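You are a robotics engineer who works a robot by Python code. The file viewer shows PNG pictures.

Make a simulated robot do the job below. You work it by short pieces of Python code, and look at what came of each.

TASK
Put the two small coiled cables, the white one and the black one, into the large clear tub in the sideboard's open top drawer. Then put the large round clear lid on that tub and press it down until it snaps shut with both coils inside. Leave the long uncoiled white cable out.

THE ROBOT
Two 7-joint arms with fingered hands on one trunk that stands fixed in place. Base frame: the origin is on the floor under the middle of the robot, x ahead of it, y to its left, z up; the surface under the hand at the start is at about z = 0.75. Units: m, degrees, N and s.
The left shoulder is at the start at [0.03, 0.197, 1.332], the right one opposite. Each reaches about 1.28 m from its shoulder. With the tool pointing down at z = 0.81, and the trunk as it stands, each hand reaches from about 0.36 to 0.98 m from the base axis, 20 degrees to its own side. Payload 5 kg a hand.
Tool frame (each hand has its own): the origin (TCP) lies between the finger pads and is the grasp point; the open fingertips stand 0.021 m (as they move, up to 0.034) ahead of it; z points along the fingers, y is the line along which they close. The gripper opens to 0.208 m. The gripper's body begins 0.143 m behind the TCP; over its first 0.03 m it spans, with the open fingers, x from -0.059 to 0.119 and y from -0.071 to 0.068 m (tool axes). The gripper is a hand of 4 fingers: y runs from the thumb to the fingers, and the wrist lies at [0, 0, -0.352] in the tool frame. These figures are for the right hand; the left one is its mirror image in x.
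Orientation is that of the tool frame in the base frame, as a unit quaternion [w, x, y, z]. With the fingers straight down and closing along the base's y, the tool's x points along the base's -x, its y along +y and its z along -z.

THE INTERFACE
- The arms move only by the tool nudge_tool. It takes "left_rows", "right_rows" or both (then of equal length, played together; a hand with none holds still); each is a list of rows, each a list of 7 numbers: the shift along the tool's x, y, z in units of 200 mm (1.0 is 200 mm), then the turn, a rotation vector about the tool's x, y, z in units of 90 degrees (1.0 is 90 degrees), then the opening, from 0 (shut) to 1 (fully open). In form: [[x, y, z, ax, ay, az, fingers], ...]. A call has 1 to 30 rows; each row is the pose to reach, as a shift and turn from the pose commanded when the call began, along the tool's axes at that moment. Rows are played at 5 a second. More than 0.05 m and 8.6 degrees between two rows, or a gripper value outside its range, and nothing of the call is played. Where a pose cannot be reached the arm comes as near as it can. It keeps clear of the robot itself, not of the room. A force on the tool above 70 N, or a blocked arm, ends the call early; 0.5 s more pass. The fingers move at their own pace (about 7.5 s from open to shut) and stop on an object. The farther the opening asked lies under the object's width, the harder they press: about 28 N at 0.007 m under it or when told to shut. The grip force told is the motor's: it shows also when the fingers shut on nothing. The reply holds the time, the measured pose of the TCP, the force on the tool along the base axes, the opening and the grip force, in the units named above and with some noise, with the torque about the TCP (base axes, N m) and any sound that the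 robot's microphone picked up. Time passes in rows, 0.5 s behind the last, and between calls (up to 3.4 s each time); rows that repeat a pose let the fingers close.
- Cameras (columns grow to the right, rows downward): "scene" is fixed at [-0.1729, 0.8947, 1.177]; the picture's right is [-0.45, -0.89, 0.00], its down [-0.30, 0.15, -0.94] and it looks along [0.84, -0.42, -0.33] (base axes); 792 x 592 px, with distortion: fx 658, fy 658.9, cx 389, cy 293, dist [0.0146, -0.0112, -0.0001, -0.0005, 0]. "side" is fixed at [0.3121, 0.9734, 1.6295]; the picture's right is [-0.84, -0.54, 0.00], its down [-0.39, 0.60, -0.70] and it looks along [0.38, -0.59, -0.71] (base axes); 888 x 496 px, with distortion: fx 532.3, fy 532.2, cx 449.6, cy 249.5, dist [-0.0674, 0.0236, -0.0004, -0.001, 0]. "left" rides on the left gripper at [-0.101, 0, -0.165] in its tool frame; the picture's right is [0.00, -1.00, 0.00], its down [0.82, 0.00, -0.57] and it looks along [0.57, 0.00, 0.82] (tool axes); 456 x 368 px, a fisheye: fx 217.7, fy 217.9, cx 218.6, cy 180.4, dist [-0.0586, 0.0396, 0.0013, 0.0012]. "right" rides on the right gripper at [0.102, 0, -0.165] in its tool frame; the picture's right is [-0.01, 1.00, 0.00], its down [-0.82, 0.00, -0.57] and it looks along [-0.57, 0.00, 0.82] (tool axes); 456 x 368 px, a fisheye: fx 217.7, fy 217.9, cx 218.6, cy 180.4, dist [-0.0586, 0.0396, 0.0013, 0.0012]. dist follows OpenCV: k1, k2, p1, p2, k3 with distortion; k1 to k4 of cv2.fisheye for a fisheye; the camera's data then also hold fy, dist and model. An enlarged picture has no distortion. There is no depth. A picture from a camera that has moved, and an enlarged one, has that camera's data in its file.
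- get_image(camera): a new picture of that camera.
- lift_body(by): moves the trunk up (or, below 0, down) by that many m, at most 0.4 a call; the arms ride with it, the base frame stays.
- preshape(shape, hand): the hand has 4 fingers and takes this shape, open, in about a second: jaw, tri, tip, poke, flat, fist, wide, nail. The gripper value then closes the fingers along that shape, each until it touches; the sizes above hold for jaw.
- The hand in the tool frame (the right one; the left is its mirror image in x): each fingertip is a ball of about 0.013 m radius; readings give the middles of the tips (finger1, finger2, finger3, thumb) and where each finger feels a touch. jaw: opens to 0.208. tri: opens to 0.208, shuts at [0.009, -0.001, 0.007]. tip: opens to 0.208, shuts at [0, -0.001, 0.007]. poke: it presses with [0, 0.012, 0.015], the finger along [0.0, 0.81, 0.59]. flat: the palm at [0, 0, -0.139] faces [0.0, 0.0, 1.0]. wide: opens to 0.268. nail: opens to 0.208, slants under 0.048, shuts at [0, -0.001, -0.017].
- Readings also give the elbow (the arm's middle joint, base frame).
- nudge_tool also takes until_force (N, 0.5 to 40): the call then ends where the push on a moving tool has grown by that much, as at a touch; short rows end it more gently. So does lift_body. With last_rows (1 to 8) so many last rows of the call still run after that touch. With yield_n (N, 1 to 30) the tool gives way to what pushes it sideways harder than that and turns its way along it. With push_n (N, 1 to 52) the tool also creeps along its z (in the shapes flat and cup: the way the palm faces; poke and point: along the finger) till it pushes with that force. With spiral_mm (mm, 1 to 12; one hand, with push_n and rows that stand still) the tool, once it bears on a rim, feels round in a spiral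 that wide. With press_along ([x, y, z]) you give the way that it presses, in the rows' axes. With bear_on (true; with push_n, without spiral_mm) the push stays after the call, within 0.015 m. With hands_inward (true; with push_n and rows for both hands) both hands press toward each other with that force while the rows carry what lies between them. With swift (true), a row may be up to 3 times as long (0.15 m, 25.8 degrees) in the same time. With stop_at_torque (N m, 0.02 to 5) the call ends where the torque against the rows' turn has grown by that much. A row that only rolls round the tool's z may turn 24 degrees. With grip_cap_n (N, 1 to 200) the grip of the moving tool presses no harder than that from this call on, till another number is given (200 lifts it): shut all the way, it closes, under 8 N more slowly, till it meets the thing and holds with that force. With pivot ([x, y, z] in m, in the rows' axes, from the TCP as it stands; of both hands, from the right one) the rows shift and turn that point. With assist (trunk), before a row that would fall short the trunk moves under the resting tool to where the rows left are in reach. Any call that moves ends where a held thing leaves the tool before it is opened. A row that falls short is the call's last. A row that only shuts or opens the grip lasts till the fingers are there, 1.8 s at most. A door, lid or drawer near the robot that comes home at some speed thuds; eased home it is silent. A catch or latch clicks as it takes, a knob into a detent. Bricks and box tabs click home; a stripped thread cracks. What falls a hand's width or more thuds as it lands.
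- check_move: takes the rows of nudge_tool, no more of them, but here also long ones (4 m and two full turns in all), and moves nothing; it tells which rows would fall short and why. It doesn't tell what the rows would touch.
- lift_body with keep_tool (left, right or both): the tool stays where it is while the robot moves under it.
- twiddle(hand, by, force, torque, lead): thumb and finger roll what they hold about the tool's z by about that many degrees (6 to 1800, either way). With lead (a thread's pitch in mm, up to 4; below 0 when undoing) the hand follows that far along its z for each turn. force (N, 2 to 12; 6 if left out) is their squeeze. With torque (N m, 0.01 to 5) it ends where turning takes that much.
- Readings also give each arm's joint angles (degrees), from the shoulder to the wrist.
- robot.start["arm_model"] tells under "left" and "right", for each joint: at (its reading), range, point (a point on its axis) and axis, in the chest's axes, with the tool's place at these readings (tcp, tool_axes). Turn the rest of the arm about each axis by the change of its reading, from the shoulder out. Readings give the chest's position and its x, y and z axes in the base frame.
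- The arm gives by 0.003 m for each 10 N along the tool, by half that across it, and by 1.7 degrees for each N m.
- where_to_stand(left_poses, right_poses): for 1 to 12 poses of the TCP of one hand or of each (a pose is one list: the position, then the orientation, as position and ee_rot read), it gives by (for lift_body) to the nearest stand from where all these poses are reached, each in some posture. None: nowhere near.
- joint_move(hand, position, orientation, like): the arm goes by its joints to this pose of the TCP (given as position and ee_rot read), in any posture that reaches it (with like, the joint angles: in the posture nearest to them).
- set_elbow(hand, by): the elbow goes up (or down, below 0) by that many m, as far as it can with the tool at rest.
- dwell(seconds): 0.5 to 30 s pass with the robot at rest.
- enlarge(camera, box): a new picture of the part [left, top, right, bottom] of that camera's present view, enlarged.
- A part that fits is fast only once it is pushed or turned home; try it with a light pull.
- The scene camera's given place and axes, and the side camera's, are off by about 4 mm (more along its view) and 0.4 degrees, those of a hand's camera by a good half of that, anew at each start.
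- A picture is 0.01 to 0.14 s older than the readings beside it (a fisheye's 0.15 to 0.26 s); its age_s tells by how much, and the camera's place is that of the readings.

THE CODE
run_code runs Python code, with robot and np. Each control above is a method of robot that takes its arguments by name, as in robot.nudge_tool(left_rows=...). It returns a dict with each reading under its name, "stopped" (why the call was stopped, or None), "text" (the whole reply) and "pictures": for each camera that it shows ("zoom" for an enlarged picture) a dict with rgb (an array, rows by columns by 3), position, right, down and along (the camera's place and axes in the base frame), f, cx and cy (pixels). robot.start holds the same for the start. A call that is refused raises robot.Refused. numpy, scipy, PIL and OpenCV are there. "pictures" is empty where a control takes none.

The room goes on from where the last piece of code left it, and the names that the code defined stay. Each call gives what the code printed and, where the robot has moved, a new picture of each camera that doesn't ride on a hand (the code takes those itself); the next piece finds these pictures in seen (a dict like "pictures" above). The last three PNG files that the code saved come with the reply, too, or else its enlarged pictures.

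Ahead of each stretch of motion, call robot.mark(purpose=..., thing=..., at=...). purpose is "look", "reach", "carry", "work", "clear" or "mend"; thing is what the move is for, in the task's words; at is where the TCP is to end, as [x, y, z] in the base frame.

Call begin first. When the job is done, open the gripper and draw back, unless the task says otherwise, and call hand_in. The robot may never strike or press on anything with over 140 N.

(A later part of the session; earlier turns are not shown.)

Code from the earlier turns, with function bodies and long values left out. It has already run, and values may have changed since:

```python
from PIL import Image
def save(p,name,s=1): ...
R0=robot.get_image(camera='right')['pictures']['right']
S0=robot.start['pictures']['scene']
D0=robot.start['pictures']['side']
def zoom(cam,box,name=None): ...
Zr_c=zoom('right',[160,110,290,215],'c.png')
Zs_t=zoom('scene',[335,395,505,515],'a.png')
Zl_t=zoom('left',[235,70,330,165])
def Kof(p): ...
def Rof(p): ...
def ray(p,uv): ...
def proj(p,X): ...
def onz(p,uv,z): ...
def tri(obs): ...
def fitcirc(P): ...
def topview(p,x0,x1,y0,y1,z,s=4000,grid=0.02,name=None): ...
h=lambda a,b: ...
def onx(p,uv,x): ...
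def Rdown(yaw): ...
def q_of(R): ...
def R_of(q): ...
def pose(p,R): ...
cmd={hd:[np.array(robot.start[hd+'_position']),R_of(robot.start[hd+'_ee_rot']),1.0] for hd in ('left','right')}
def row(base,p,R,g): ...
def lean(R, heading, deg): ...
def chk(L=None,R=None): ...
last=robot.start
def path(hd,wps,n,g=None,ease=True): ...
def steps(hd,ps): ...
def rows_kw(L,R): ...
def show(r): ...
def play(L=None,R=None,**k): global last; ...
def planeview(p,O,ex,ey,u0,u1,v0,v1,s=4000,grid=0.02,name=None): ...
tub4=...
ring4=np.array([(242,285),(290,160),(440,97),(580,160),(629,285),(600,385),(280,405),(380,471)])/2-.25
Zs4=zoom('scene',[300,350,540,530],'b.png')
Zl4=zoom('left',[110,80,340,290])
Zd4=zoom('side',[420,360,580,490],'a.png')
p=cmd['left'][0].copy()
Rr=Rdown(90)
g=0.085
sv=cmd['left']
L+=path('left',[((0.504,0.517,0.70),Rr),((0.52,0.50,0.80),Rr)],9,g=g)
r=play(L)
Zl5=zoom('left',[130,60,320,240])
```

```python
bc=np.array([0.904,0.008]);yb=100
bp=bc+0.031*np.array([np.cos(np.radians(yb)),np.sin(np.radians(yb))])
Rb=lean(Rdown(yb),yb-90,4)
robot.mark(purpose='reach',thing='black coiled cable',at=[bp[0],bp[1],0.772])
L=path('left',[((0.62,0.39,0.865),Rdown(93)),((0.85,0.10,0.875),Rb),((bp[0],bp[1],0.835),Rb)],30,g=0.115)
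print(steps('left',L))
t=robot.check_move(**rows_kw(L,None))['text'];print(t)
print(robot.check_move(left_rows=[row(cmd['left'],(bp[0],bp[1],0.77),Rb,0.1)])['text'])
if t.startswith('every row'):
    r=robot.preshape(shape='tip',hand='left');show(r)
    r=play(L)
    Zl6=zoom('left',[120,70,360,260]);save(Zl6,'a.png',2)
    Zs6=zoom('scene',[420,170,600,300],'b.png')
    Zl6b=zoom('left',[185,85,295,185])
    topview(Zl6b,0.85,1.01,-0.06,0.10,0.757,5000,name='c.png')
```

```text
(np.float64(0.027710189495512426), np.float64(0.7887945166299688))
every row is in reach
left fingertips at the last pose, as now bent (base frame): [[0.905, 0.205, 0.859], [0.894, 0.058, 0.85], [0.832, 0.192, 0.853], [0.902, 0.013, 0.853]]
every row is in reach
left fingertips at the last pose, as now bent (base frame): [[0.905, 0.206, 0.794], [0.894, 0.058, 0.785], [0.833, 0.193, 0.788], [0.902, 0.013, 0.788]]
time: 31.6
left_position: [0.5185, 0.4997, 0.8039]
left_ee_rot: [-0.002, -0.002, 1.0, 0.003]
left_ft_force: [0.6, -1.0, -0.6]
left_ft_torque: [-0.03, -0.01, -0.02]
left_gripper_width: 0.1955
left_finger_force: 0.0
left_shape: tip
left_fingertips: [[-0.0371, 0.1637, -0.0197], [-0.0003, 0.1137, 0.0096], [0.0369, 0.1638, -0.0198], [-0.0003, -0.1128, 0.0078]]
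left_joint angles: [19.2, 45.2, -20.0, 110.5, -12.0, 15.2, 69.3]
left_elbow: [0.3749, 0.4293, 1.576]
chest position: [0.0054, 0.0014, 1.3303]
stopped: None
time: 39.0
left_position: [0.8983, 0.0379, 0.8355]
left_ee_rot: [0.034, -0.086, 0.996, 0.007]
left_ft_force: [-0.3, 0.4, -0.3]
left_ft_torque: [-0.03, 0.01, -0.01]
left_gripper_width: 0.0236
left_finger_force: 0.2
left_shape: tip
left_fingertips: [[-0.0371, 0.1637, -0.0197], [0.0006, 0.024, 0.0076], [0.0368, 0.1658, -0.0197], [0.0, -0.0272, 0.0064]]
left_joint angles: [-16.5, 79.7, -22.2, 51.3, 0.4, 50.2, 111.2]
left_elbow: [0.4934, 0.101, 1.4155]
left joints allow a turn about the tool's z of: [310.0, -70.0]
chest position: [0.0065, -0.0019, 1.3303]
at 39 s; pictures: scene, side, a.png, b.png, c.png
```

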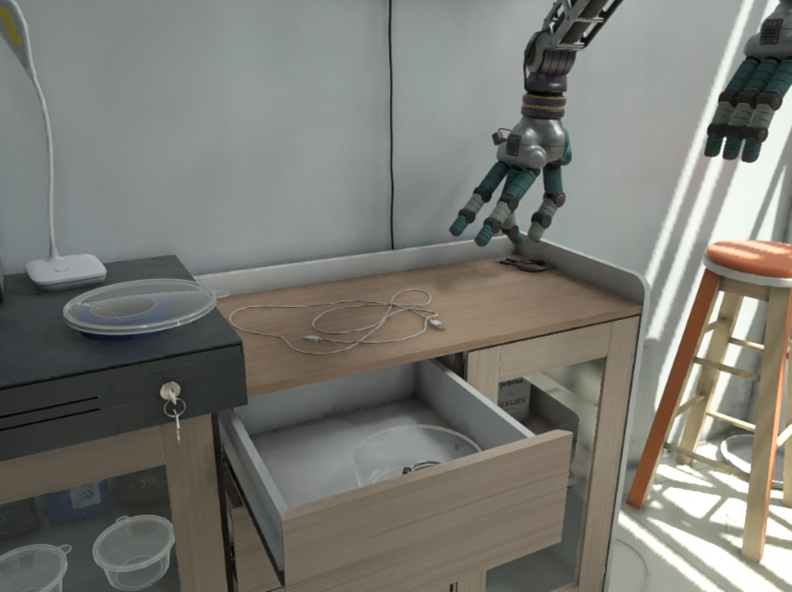

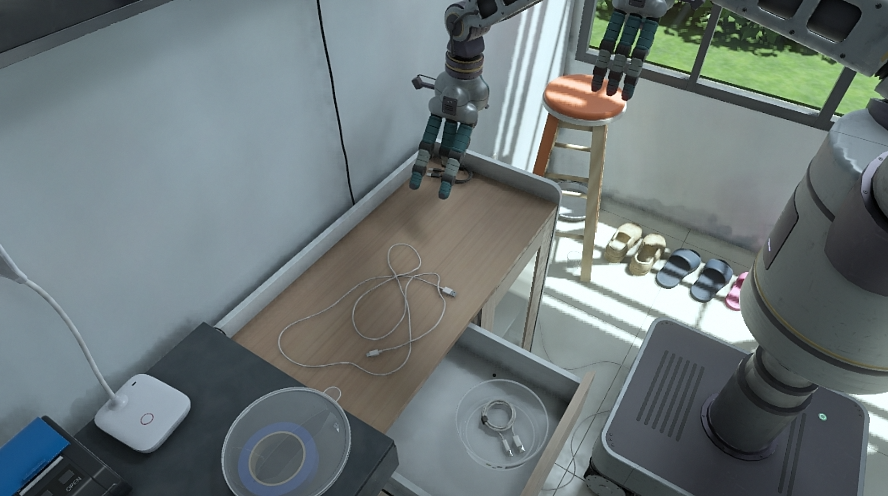

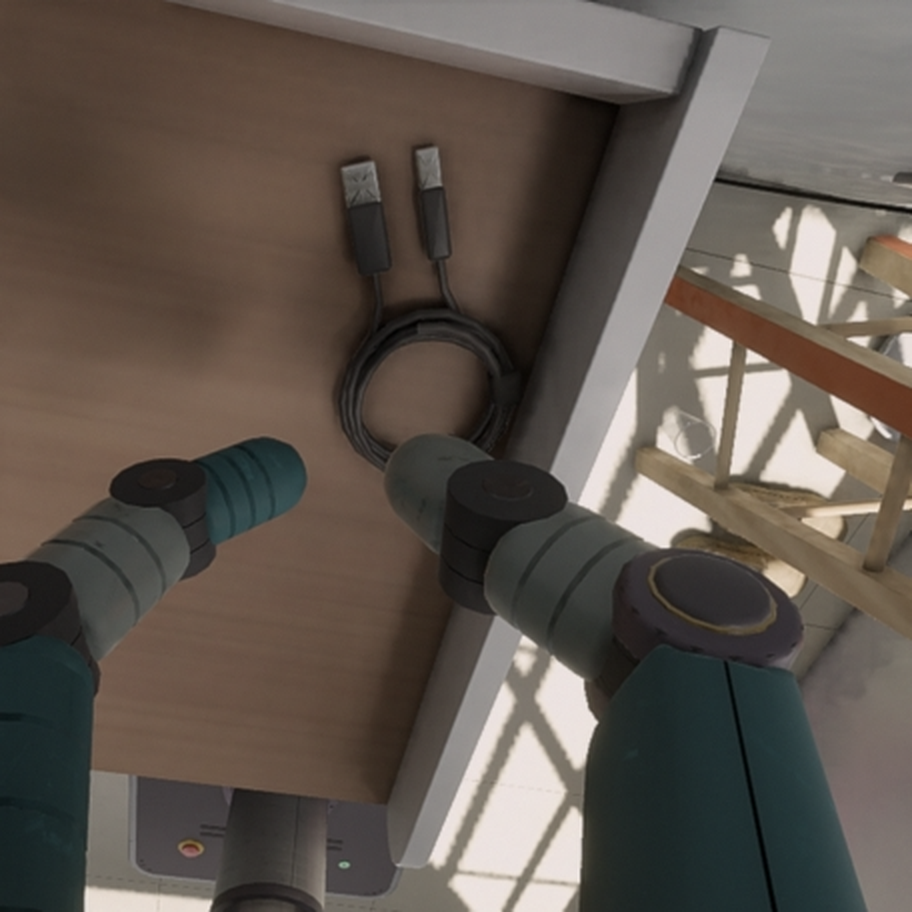

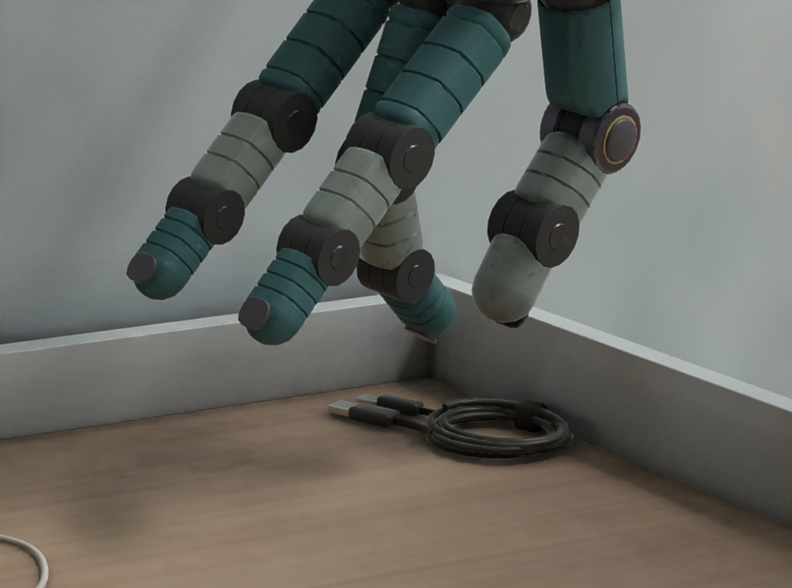

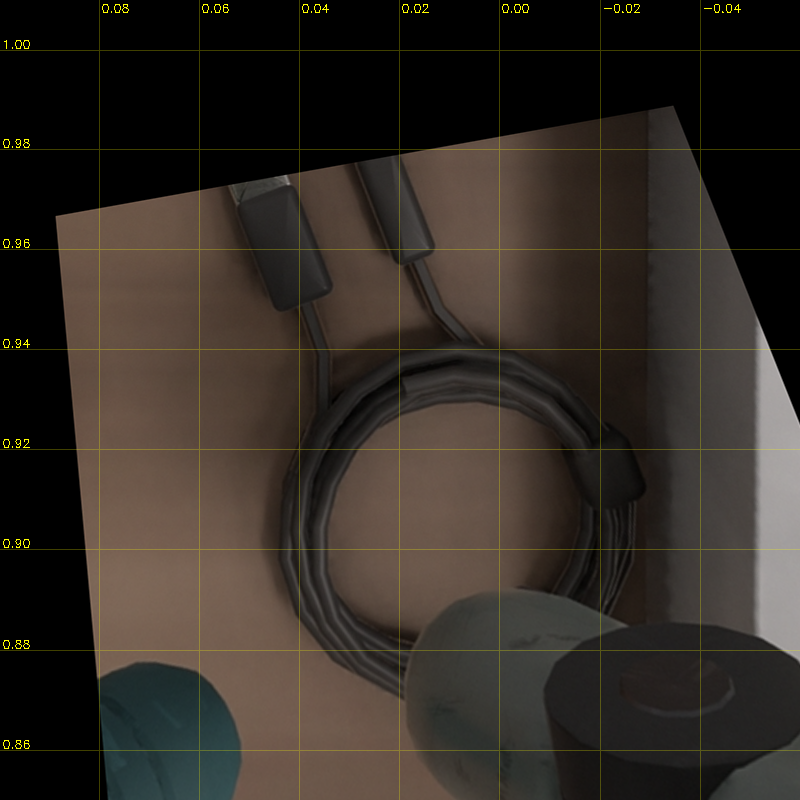

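```python
def ontool(p,uv,x,r=None):
    r=r or last
    pL=np.array(r['left_position']);RL=R_of(r['left_ee_rot'])
    o=RL.inv().apply(p['position']-pL);d=RL.inv().apply(ray(p,uv));return o+d*(x-o[0])/d[0]
print('thumb j3',ontool(Zl6,h(507,487),-0.015),'j2',ontool(Zl6,h(712,592),-0.018))
print('finger j3',ontool(Zl6,h(158,478),-0.013),'j2',ontool(Zl6,h(3,598),-0.015))
print('scene thumb j3',ontool(Zs6,(558,235),0.015),'j2',ontool(Zs6,(621,138),0.018),'f j3',ontool(Zs6,(416,276),0.013))
print('rail top inner',tri([(Zl6,h(706,31)),(Zr_c,(87,406))]),onz(Zl6,[h(706,31),h(552,470),h(398,860)],0.799))
print('rail foot',onz(Zl6,[h(617,106),h(530,370),h(390,800)],0.75))
```

```text
thumb j3 [-0.015  -0.041  -0.0202] j2 [-0.018  -0.073  -0.0657]
finger j3 [-0.013   0.0533 -0.0129] j2 [-0.015   0.0718 -0.065 ]
scene thumb j3 [ 0.015  -0.0431 -0.0206] j2 [ 0.018  -0.0753 -0.065 ] f j3 [ 0.013   0.0508 -0.0132]
rail top inner (array([ 1.0282, -0.0308,  0.8014]), array([0.0005, 0.0005])) [[ 1.0285 -0.0313  0.799 ]
 [ 0.9018 -0.0342  0.799 ]
 [ 0.6586 -0.0305  0.799 ]]
rail foot [[ 1.0143 -0.0309  0.75  ]
 [ 0.923  -0.0308  0.75  ]
 [ 0.6427 -0.0314  0.75  ]]
at 39 s; pictures: none, as the robot has not moved
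```

```python
bc=np.array([0.905,0.008]);bp=bc+0.033*np.array([np.cos(np.radians(yb)),np.sin(np.radians(yb))])
L=path('left',[((bp[0],bp[1],0.792),Rb)],4,g=0.10)
r=play(L)
if not r['stopped']:
    L=path('left',[((bp[0],bp[1],0.769),Rb)],7,g=0.10,ease=False)
    r=play(L,until_force=4)
Zl7=zoom('left',[160,100,320,240]);save(Zl7,'a.png',2)
Zs7=zoom('scene',[460,200,590,295],'b.png')
```

```text
stopped: None
time: 40.2
left_position: [0.8972, 0.0398, 0.7922]
left_ee_rot: [0.034, -0.086, 0.996, 0.007]
left_ft_force: [0.5, 0.2, -0.6]
left_ft_torque: [0.0, -0.02, 0.03]
left_gripper_width: 0.0226
left_finger_force: 0.0
left_shape: tip
left_fingertips: [[-0.0374, 0.1602, -0.0165], [0.0007, 0.0227, 0.008], [0.0371, 0.1574, -0.0133], [0.0001, -0.0262, 0.0055]]
left_joint angles: [-15.0, 83.6, -22.1, 48.3, 0.7, 49.1, 111.0]
left_elbow: [0.5004, 0.1021, 1.3823]
left joints allow a turn about the tool's z of: [300.0, -70.0]
chest position: [0.0065, -0.0019, 1.3303]
stopped: stopped in row 7 (left hand): the force on the tool changed by as much as was asked; the commanded pose now lies on the row's line, as far along as the tool got
time: 42.2
left_position: [0.899, 0.0398, 0.7744]
left_ee_rot: [0.034, -0.086, 0.996, 0.006]
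left_ft_force: [0.6, -0.3, 2.5]
left_ft_torque: [-0.07, 0.0, 0.02]
left_gripper_width: 0.0212
left_finger_force: 0.1
left_shape: tip
left_fingertips: [[-0.0377, 0.161, -0.0162], [0.0007, 0.0227, 0.008], [0.0376, 0.1609, -0.0156], [0.0001, -0.0262, 0.0055]]
left_touch: [-, -, -, [0.01, -0.0296, 0.024]]
left_joint angles: [-14.3, 85.4, -22.1, 46.5, 0.8, 48.8, 111.0]
left_elbow: [0.4984, 0.0997, 1.3682]
left joints allow a turn about the tool's z of: [300.0, -70.0]
chest position: [0.0064, -0.0019, 1.3303]
stopped in row 7 (left hand): the force on the tool changed by as much as was asked; the commanded pose now lies on the row's line, as far along as the tool got
at 42 s; pictures: scene, side, a.png, b.png
```

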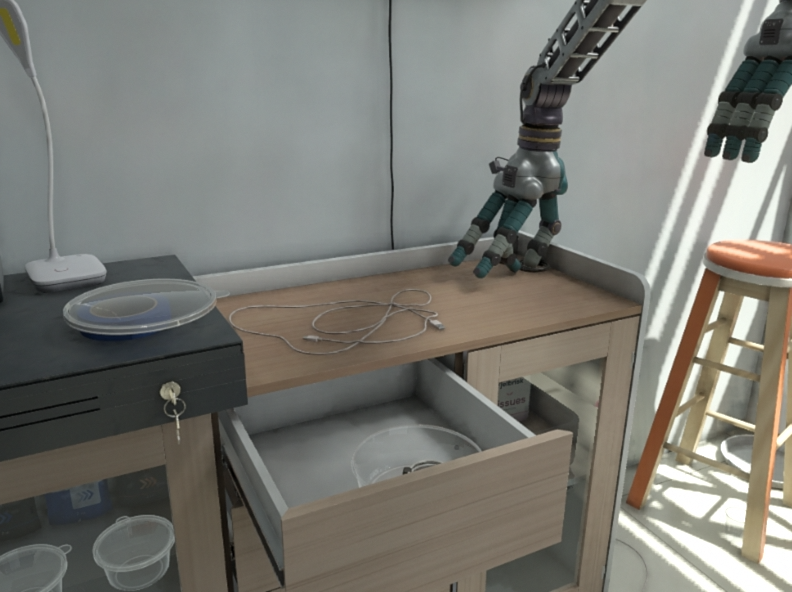

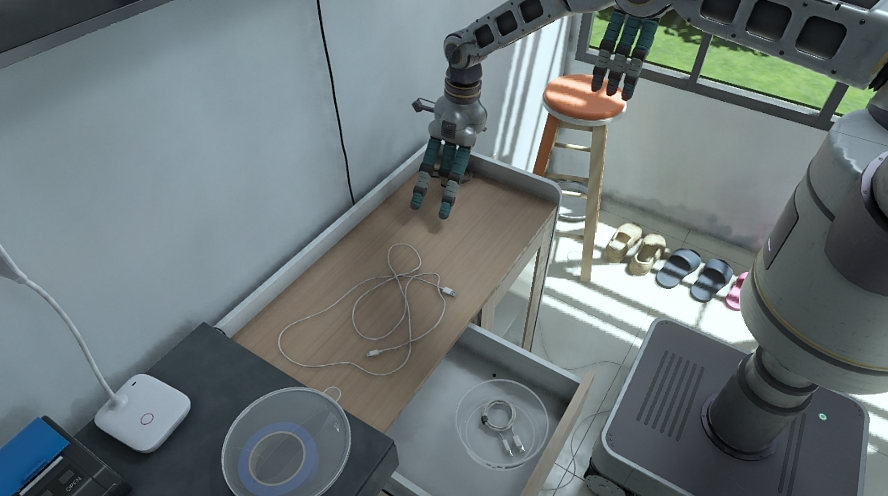

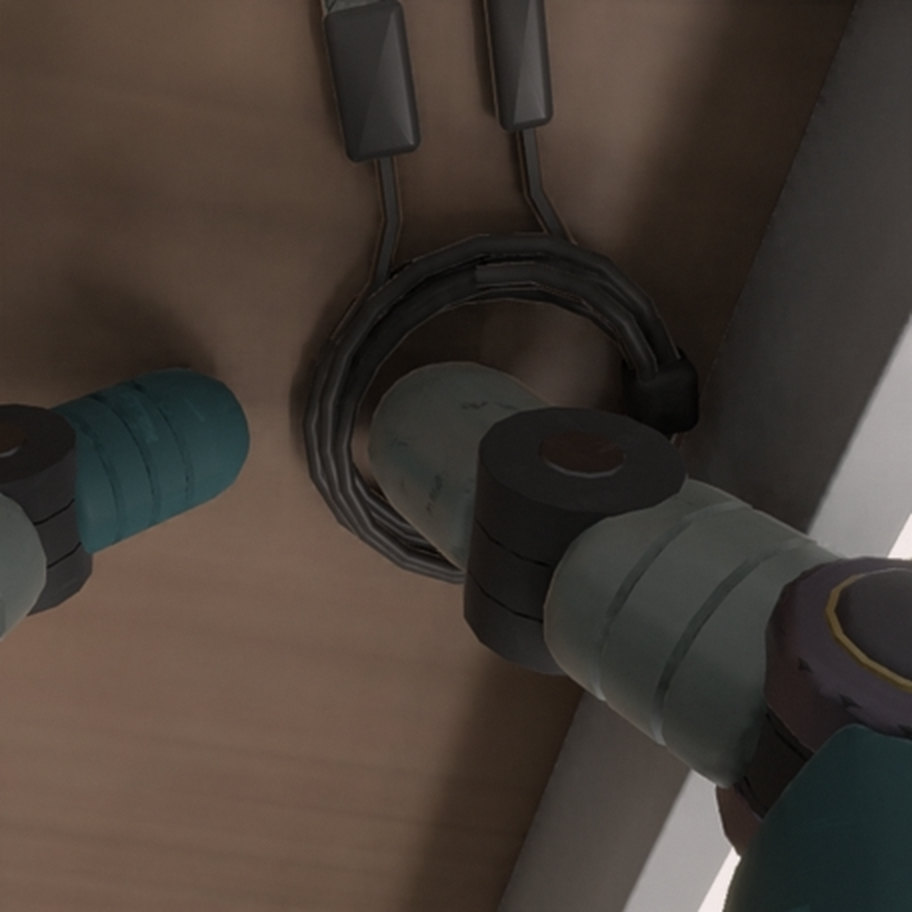

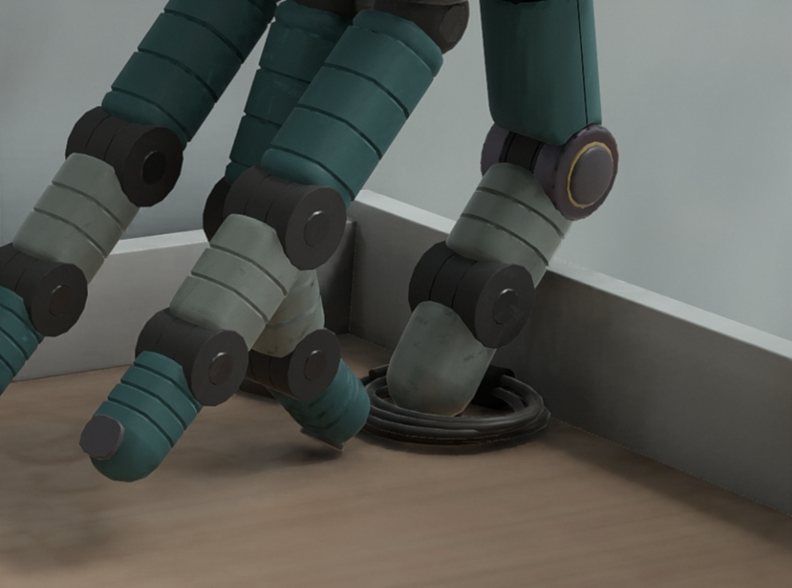

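```python
p=cmd['left'][0].copy();Rk=cmd['left'][1]
r=play([(p,Rk,0.0)]*3,grip_cap_n=9)
Zl7=zoom('left',[160,100,320,240]);save(Zl7,'a.png',2)
if r['left_finger_force']>3:
    robot.mark(purpose='carry',thing='black coiled cable',at=[0.48,0.53,0.67])
    L=[(p+[-dz*0.1,dz*0.2,dz],Rk,0.0) for dz in (0.004,0.011,0.019,0.028,0.038,0.05,0.062,0.072,0.078)]
    r=play(L)
    Zs7=zoom('scene',[450,180,590,290],'b.png')
    Zl8=zoom('left',[160,100,320,240]);save(Zl8,'c.png',2)
```

```text
stopped: None
time: 44.1
left_position: [0.899, 0.0403, 0.7746]
left_ee_rot: [0.034, -0.086, 0.996, 0.006]
left_ft_force: [0.0, -0.7, -0.1]
left_mean force: [0.14, -0.64, 1.55]
left_ft_torque: [-0.02, -0.02, 0.0]
left_gripper_width: 0.0059
left_finger_force: 8.8
left_shape: tip
left_fingertips: [[-0.037, 0.139, -0.0002], [-0.0001, 0.0157, 0.0082], [0.0378, 0.1342, 0.0021], [-0.0001, -0.0163, 0.0053]]
left_touch: [-, [-0.0008, 0.006, 0.0096], -, [0.0014, -0.0066, 0.0116]]
left_joint angles: [-14.2, 85.5, -22.1, 46.5, 0.8, 48.8, 111.0]
left_elbow: [0.4996, 0.0991, 1.3669]
left joints allow a turn about the tool's z of: [300.0, -70.0]
chest position: [0.0065, -0.0019, 1.3303]
stopped: stopped in row 6 (left hand): the held thing left the tool; the commanded pose is now the measured one
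time: 45.7
left_position: [0.8959, 0.0497, 0.8201]
left_ee_rot: [0.035, -0.086, 0.996, 0.007]
left_ft_force: [0.9, -0.2, 0.4]
left_ft_torque: [0.02, 0.02, 0.03]
left_gripper_width: 0.0002
left_finger_force: 6.1
left_shape: tip
left_fingertips: [[-0.0376, 0.1579, -0.0138], [-0.0003, 0.0126, 0.0092], [0.0369, 0.1632, -0.0186], [-0.0004, -0.0132, 0.0061]]
left_joint angles: [-15.8, 80.1, -22.5, 52.2, 0.7, 48.6, 110.4]
left_elbow: [0.4953, 0.1032, 1.4125]
left joints allow a turn about the tool's z of: [310.0, -70.0]
chest position: [0.0063, -0.0018, 1.3303]
stopped in row 6 (left hand): the held thing left the tool; the commanded pose is now the measured one
at 46 s; pictures: scene, side, a.png, b.png, c.png
```

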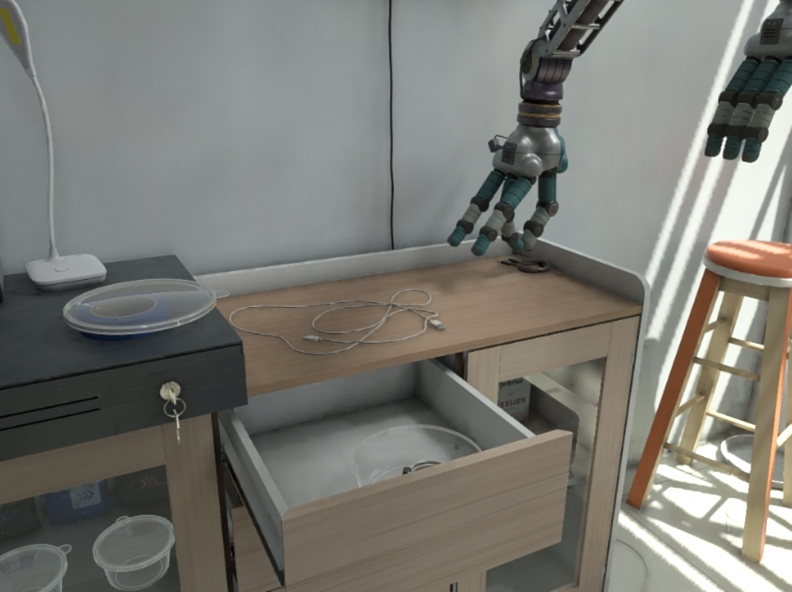

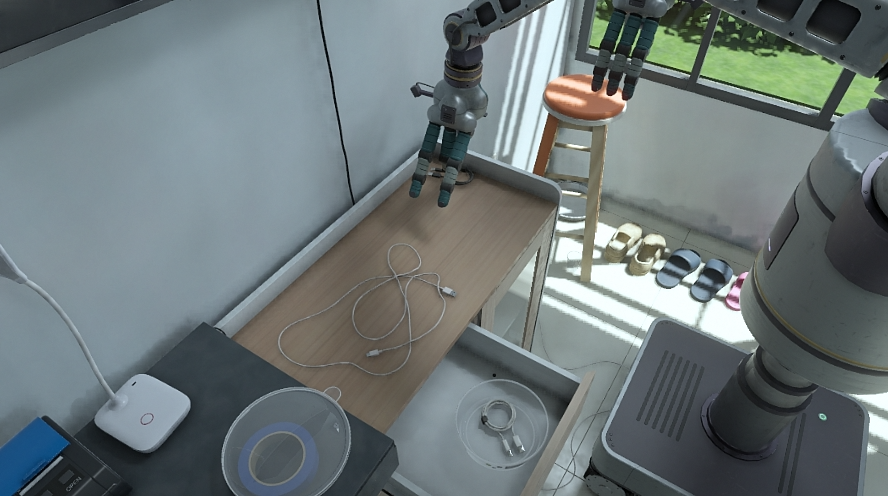

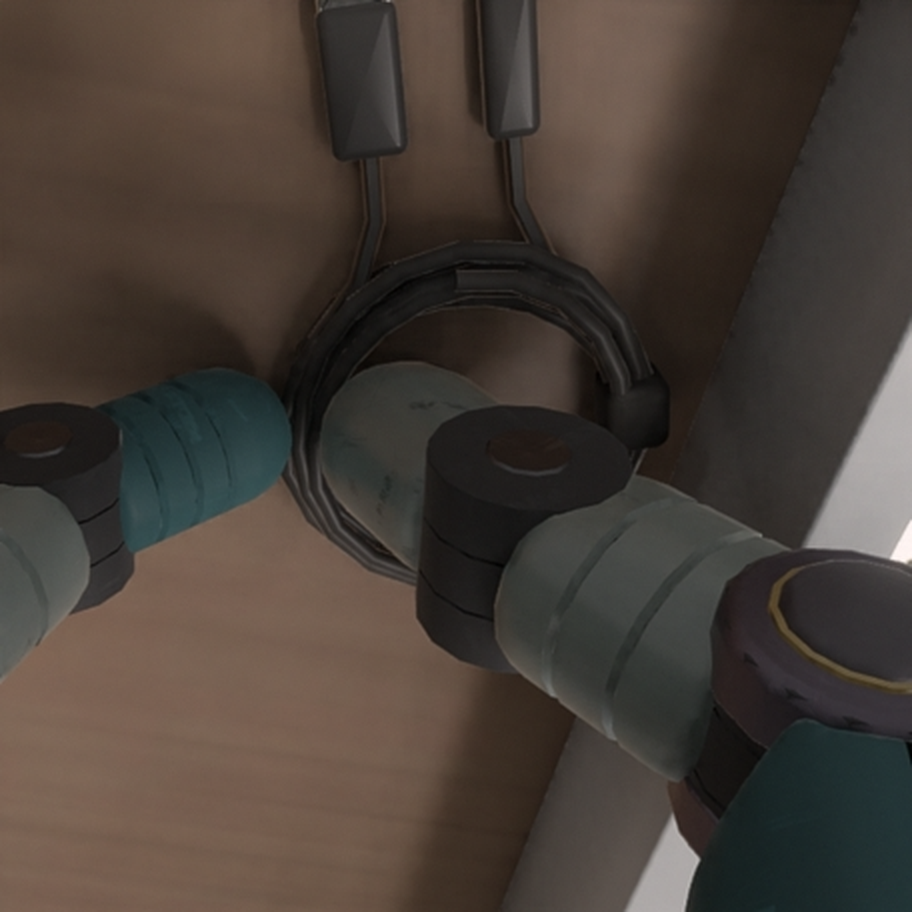

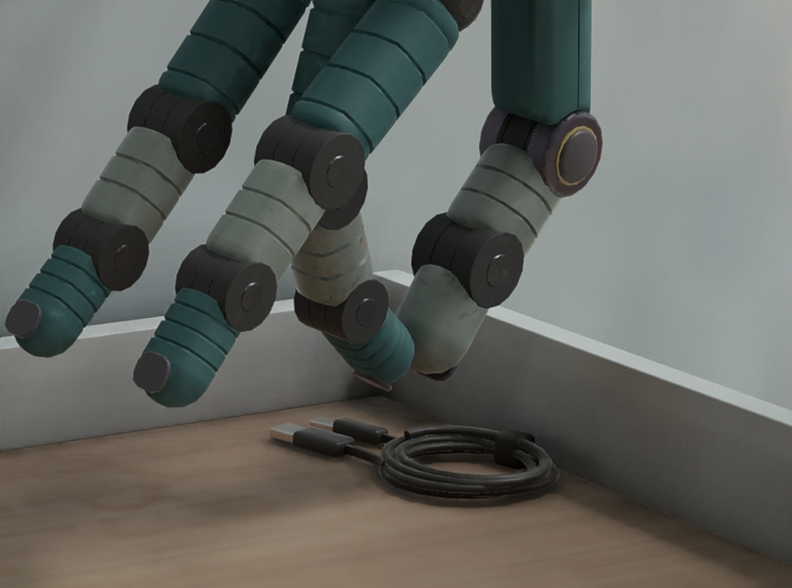

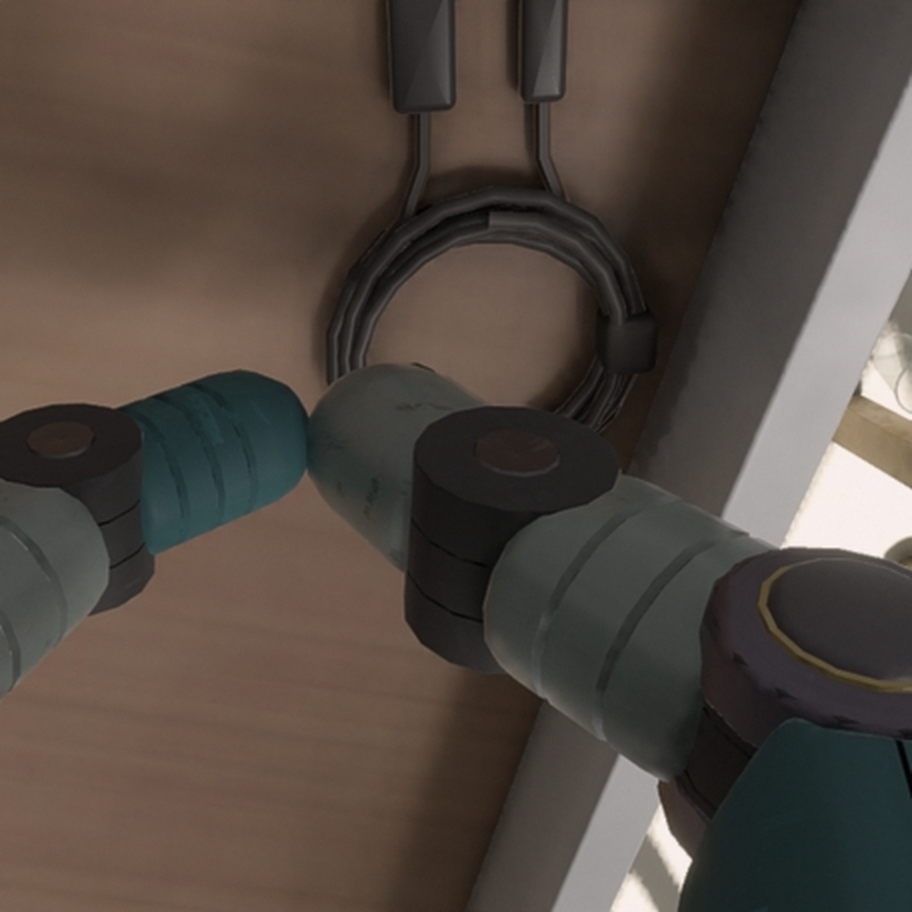

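```python
Zl9=zoom('left',[170,70,320,200])
topview(Zl9,0.84,1.0,-0.06,0.10,0.757,5000,name='a.png')
L9=robot.get_image(camera='left')['pictures']['left']
topview(L9,0.62,1.05,-0.06,0.45,0.752,1700,grid=0.05,name='b.png')
a=topview(seen['side'],0.62,1.05,0.2,0.72,0.752,1000,grid=0.05);b=topview(seen['scene'],0.62,1.05,0.2,0.72,0.752,1000,grid=0.05);c=topview(S0,0.62,1.05,0.2,0.72,0.752,1000,grid=0.05)
Image.fromarray(np.hstack([a,b,c])).save('c.png')
```

```text
at 46 s; pictures: a.png, b.png, c.png
```

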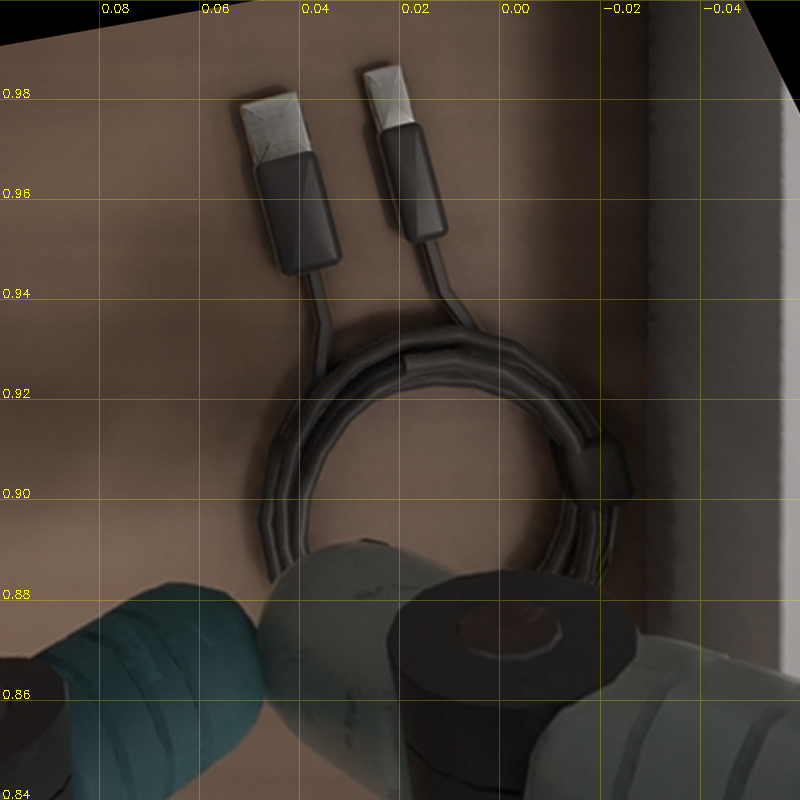

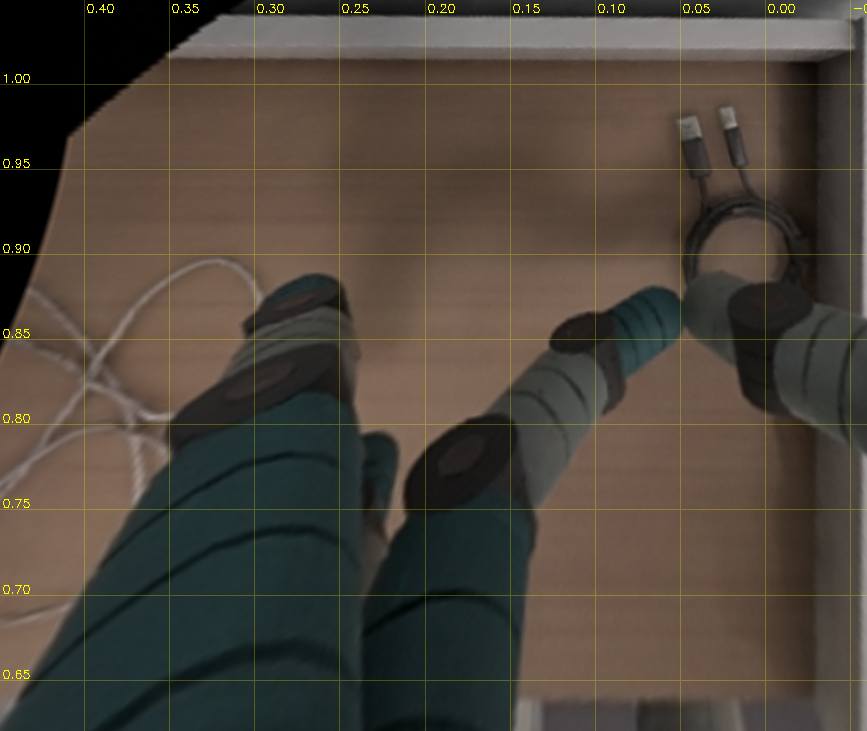

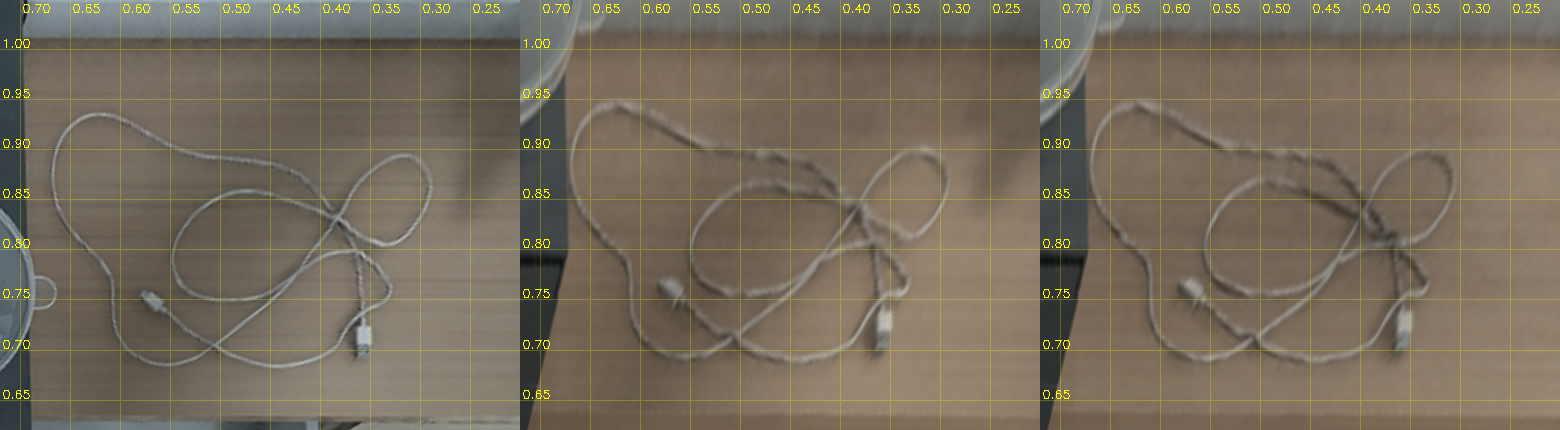

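```python
def u(a): return np.array([np.cos(np.radians(a)),np.sin(np.radians(a)),0])
def chain(hd,segs):
    sv=cmd[hd];out=[]
    for wps,n,g in segs:
        out+=path(hd,wps,n,g=g);cmd[hd]=list(out[-1])
    cmd[hd]=sv;return out
a=np.array([0.8985,0.012,0.7752])+0.032*u(100)
b=np.array([0.870,0.048,0.7758])+0.032*u(135);Rb2=lean(Rdown(135),45,4)
c=np.array([0.870,0.048,0.85])+0.032*u(105)
robot.mark(purpose='mend',thing='black coiled cable',at=list(b))
L=chain('left',[([(a+[0,0.001,0.022],Rb),(a,Rb)],7,0.10)])
r=play(L)
if not r['stopped'] and abs(r['left_ft_force'][2])<6:
    r=play([(a,Rb,0.0)]*2,grip_cap_n=8)
    L=chain('left',[([(b,Rb2)],8,0.0)]);print(steps('left',L))
    r=play(L)
    if not r['stopped']:
        L=chain('left',[([(b,Rb2)],2,0.10),([(b+[0,0,0.02],Rb2),(c,Rdown(105))],9,0.10)]);print(steps('left',L))
        r=play(L)
Zl9=zoom('left',[150,70,320,200]);save(Zl9,'b.png',2)
topview(Zl9,0.81,0.97,-0.02,0.14,0.757,5000,name='a.png');
```

```text
stopped: None
time: 47.6
left_position: [0.8916, 0.0448, 0.7745]
left_ee_rot: [0.034, -0.086, 0.996, 0.002]
left_ft_force: [0.0, 1.5, -0.7]
left_ft_torque: [-0.02, 0.0, -0.02]
left_gripper_width: 0.0194
left_finger_force: 0.1
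left_shape: tip
left_fingertips: [[-0.0367, 0.1598, -0.0153], [0.0002, 0.0233, 0.0079], [0.0376, 0.1643, -0.0199], [0.0, -0.0262, 0.0059]]
left_joint angles: [-14.4, 83.9, -22.0, 49.9, 1.3, 46.9, 110.3]
left_elbow: [0.4987, 0.1028, 1.3795]
left joints allow a turn about the tool's z of: [300.0, -70.0]
chest position: [0.0065, -0.0019, 1.3303]
stopped: None
time: 49.4
left_position: [0.8915, 0.0448, 0.7745]
left_ee_rot: [0.032, -0.086, 0.996, 0.003]
left_ft_force: [-0.6, 0.6, -0.2]
left_mean force: [0.12, -0.16, 0.21]
left_ft_torque: [-0.01, 0.03, -0.04]
left_gripper_width: 0.0059
left_finger_force: 8.0
left_shape: tip
left_fingertips: [[-0.0378, 0.14, -0.0019], [0.0001, 0.0144, 0.0078], [0.0378, 0.1394, -0.0008], [-0.0006, -0.0175, 0.005]]
left_touch: [-, [0.0001, 0.0042, 0.0107], -, [0.0012, -0.006, 0.0099]]
left_joint angles: [-14.4, 83.9, -22.0, 49.9, 1.3, 46.9, 110.3]
left_elbow: [0.4987, 0.1028, 1.3795]
left joints allow a turn about the tool's z of: [300.0, -70.0]
chest position: [0.0066, -0.0019, 1.3303]
(np.float64(0.008625378571205706), np.float64(5.692771084337537))
stopped: None
time: 51.4
left_position: [0.8474, 0.0693, 0.7761]
left_ee_rot: [0.035, -0.382, 0.923, 0.012]
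left_ft_force: [-0.3, 0.0, -0.8]
left_ft_torque: [-0.01, 0.01, 0.01]
left_gripper_width: 0.0054
left_finger_force: 7.8
left_shape: tip
left_fingertips: [[-0.0368, 0.1249, 0.0057], [0.0001, 0.0144, 0.0078], [0.037, 0.1242, 0.0064], [-0.0006, -0.0175, 0.005]]
left_touch: [-, [0.0001, 0.0042, 0.0113], -, [0.001, -0.0064, 0.0115]]
left_joint angles: [-20.0, 80.5, -30.1, 62.9, 10.3, 40.8, 140.3]
left_elbow: [0.4868, 0.0771, 1.4199]
left joints allow a turn about the tool's z of: [350.0, -50.0]
chest position: [0.0064, -0.0019, 1.3303]
(np.float64(0.01669040320810513), np.float64(7.375304006240001))
stopped: None
time: 55.0
left_position: [0.8617, 0.0785, 0.8503]
left_ee_rot: [0.0, -0.133, 0.991, 0.0]
left_ft_force: [0.2, 0.0, -0.1]
left_ft_torque: [0.0, -0.02, 0.02]
left_gripper_width: 0.0193
left_finger_force: 0.0
left_shape: tip
left_fingertips: [[-0.0369, 0.1637, -0.02], [0.0007, 0.0228, 0.0091], [0.037, 0.1642, -0.018], [0.0003, -0.0263, 0.0061]]
left_joint angles: [-15.6, 74.7, -23.2, 59.0, 3.0, 50.6, 111.9]
left_elbow: [0.4896, 0.1268, 1.4536]
left joints allow a turn about the tool's z of: [310.0, -80.0]
chest position: [0.0064, -0.0017, 1.3303]
at 55 s; pictures: scene, side, b.png, a.png
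```

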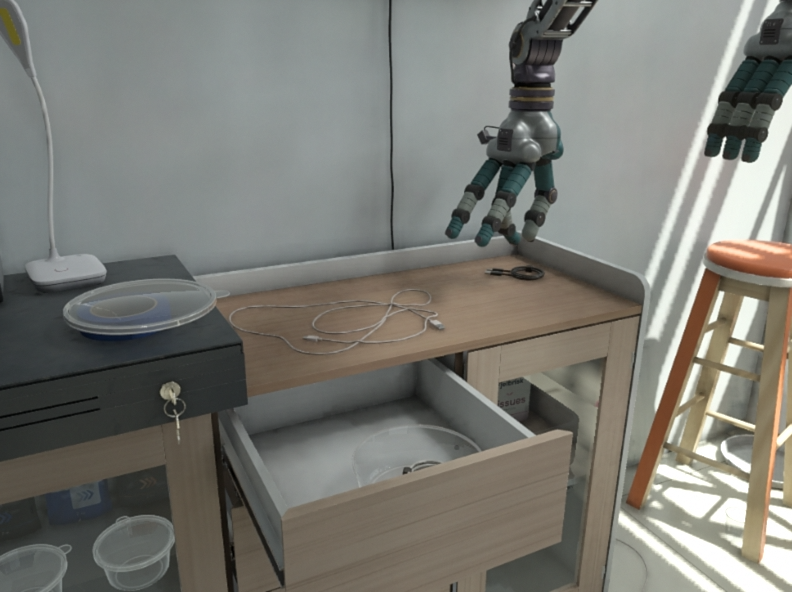

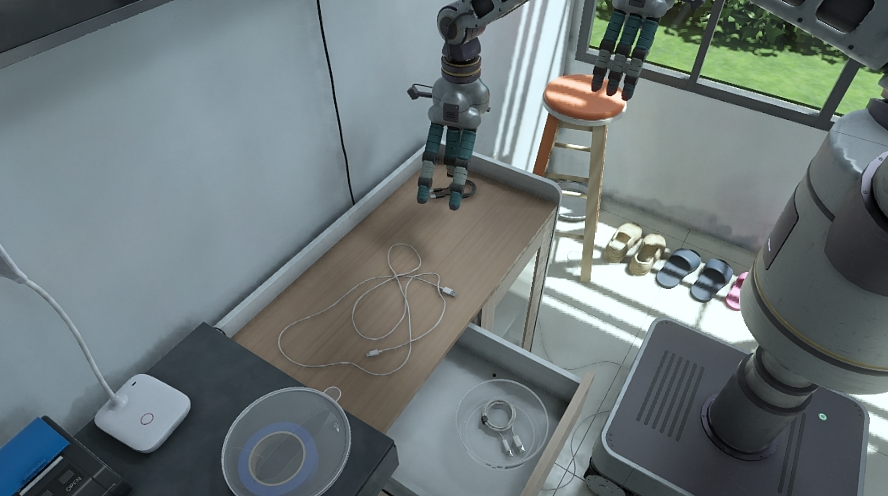

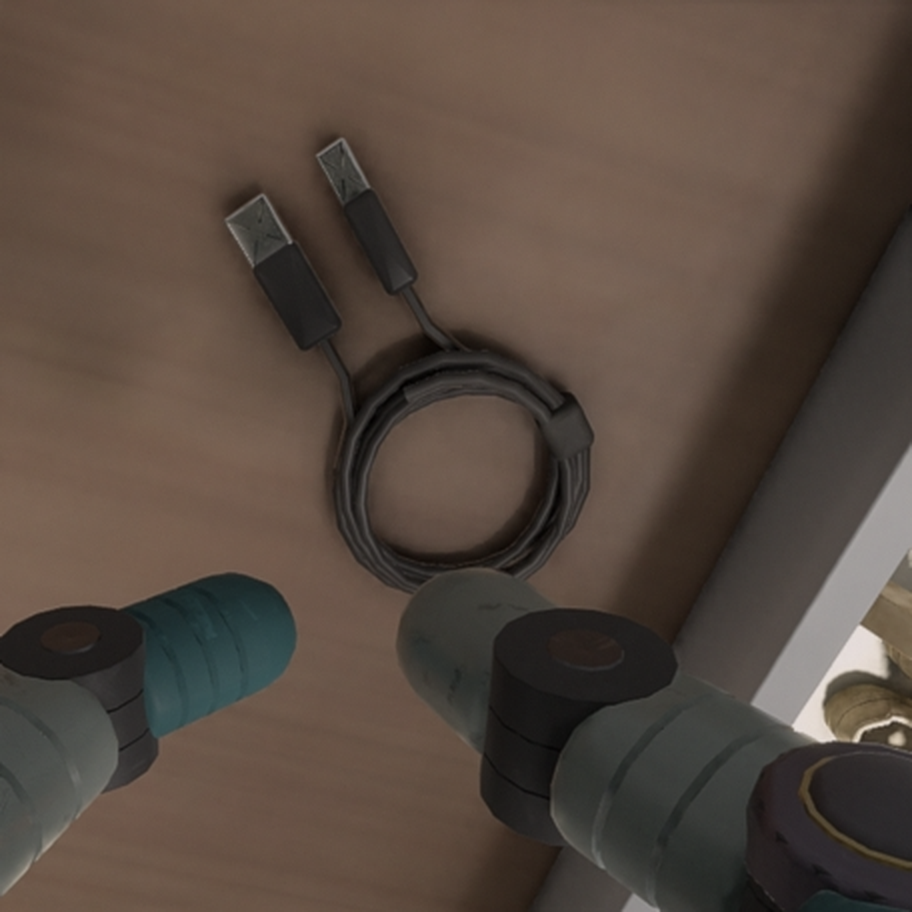

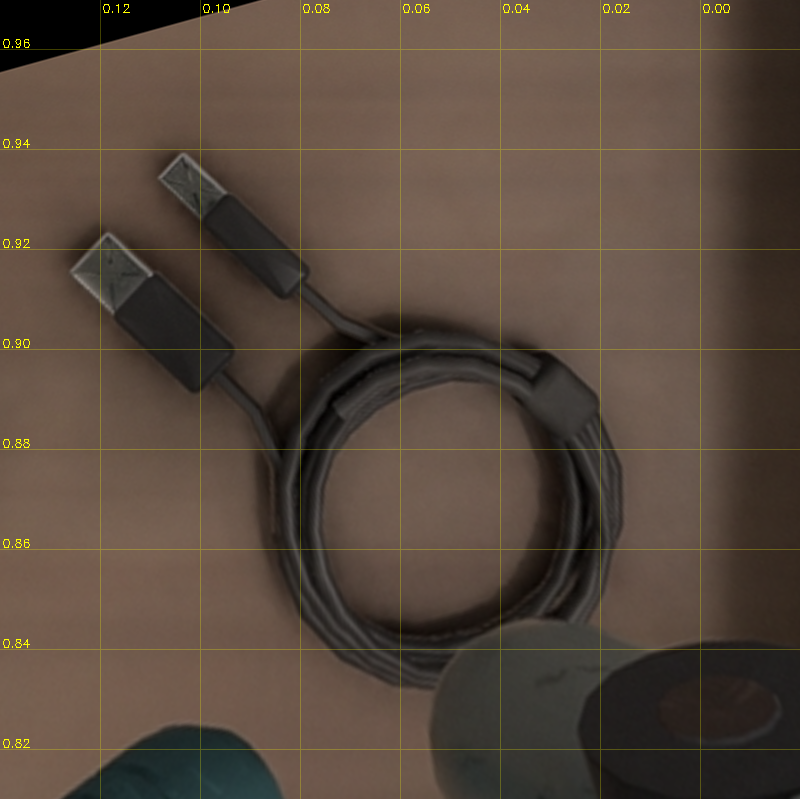

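```python
yb=98;Rn=Rdown(yb)
bp=np.array([0.869,0.0515,0])+0.032*u(yb)
robot.mark(purpose='reach',thing='black coiled cable',at=[bp[0],bp[1],0.753])
r=robot.preshape(shape='nail',hand='left');show(r)
n=int(np.clip((r['left_gripper_width']-0.022)/0.208*7.5*5-6,6,30))
L=path('left',[((bp[0],bp[1],0.795),Rn)],n,g=0.105)
r=play(L,grip_cap_n=200)
if not r['stopped'] and r['left_gripper_width']<0.035:
    L=path('left',[((bp[0],bp[1],0.750),Rn)],10)
    r=play(L,until_force=4)
Zl10=zoom('left',[160,100,310,230]);save(Zl10,'a.png',2)
Zs10=zoom('scene',[450,215,590,315],'b.png')
```

```text
time: 55.9
left_position: [0.862, 0.0784, 0.8504]
left_ee_rot: [0.0, -0.133, 0.991, 0.001]
left_ft_force: [-0.6, 0.2, -0.8]
left_ft_torque: [0.01, -0.04, 0.01]
left_gripper_width: 0.194
left_finger_force: 0.2
left_shape: nail
left_fingertips: [[-0.0369, 0.1637, -0.02], [-0.0003, 0.1146, 0.009], [0.037, 0.1642, -0.018], [0.0, -0.1137, 0.0087]]
left_joint angles: [-15.6, 74.7, -23.2, 58.8, 3.0, 50.7, 111.8]
left_elbow: [0.4896, 0.1268, 1.4536]
chest position: [0.0065, -0.0017, 1.3303]
stopped: None
time: 64.8
left_position: [0.8644, 0.0826, 0.7942]
left_ee_rot: [0.002, -0.071, 0.997, 0.0]
left_ft_force: [0.7, -0.4, 0.3]
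left_ft_torque: [0.0, 0.0, 0.03]
left_gripper_width: 0.0222
left_finger_force: 0.0
left_shape: nail
left_fingertips: [[-0.0369, 0.1637, -0.02], [-0.0002, 0.0224, -0.0165], [0.0365, 0.1644, -0.0205], [-0.0003, -0.0265, -0.0181]]
left_joint angles: [-12.9, 79.2, -21.6, 55.7, 1.7, 48.3, 105.2]
left_elbow: [0.4996, 0.131, 1.4105]
left joints allow a turn about the tool's z of: [300.0, -80.0]
chest position: [0.0065, -0.0016, 1.3303]
stopped: stopped in row 10 (left hand): the force on the tool changed by as much as was asked; the commanded pose now lies on the row's line, as far along as the tool got
time: 67.6
left_position: [0.8639, 0.083, 0.7537]
left_ee_rot: [0.0, -0.072, 0.997, 0.001]
left_ft_force: [0.6, -0.3, 0.4]
left_ft_torque: [-0.02, -0.02, 0.02]
left_gripper_width: 0.0223
left_finger_force: 0.0
left_shape: nail
left_fingertips: [[-0.0369, 0.1637, -0.02], [-0.0002, 0.0224, -0.0165], [0.0365, 0.1644, -0.0205], [-0.0003, -0.0265, -0.0181]]
left_touch: [-, -, -, [0.0003, -0.0593, -0.0102]]
left_joint angles: [-11.4, 83.4, -21.5, 51.8, 2.0, 48.0, 105.1]
left_elbow: [0.5058, 0.1279, 1.371]
left joints allow a turn about the tool's z of: [300.0, -80.0]
chest position: [0.0065, -0.0017, 1.3303]
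stopped in row 10 (left hand): the force on the tool changed by as much as was asked; the commanded pose now lies on the row's line, as far along as the tool got
at 68 s; pictures: scene, side, a.png, b.png
```

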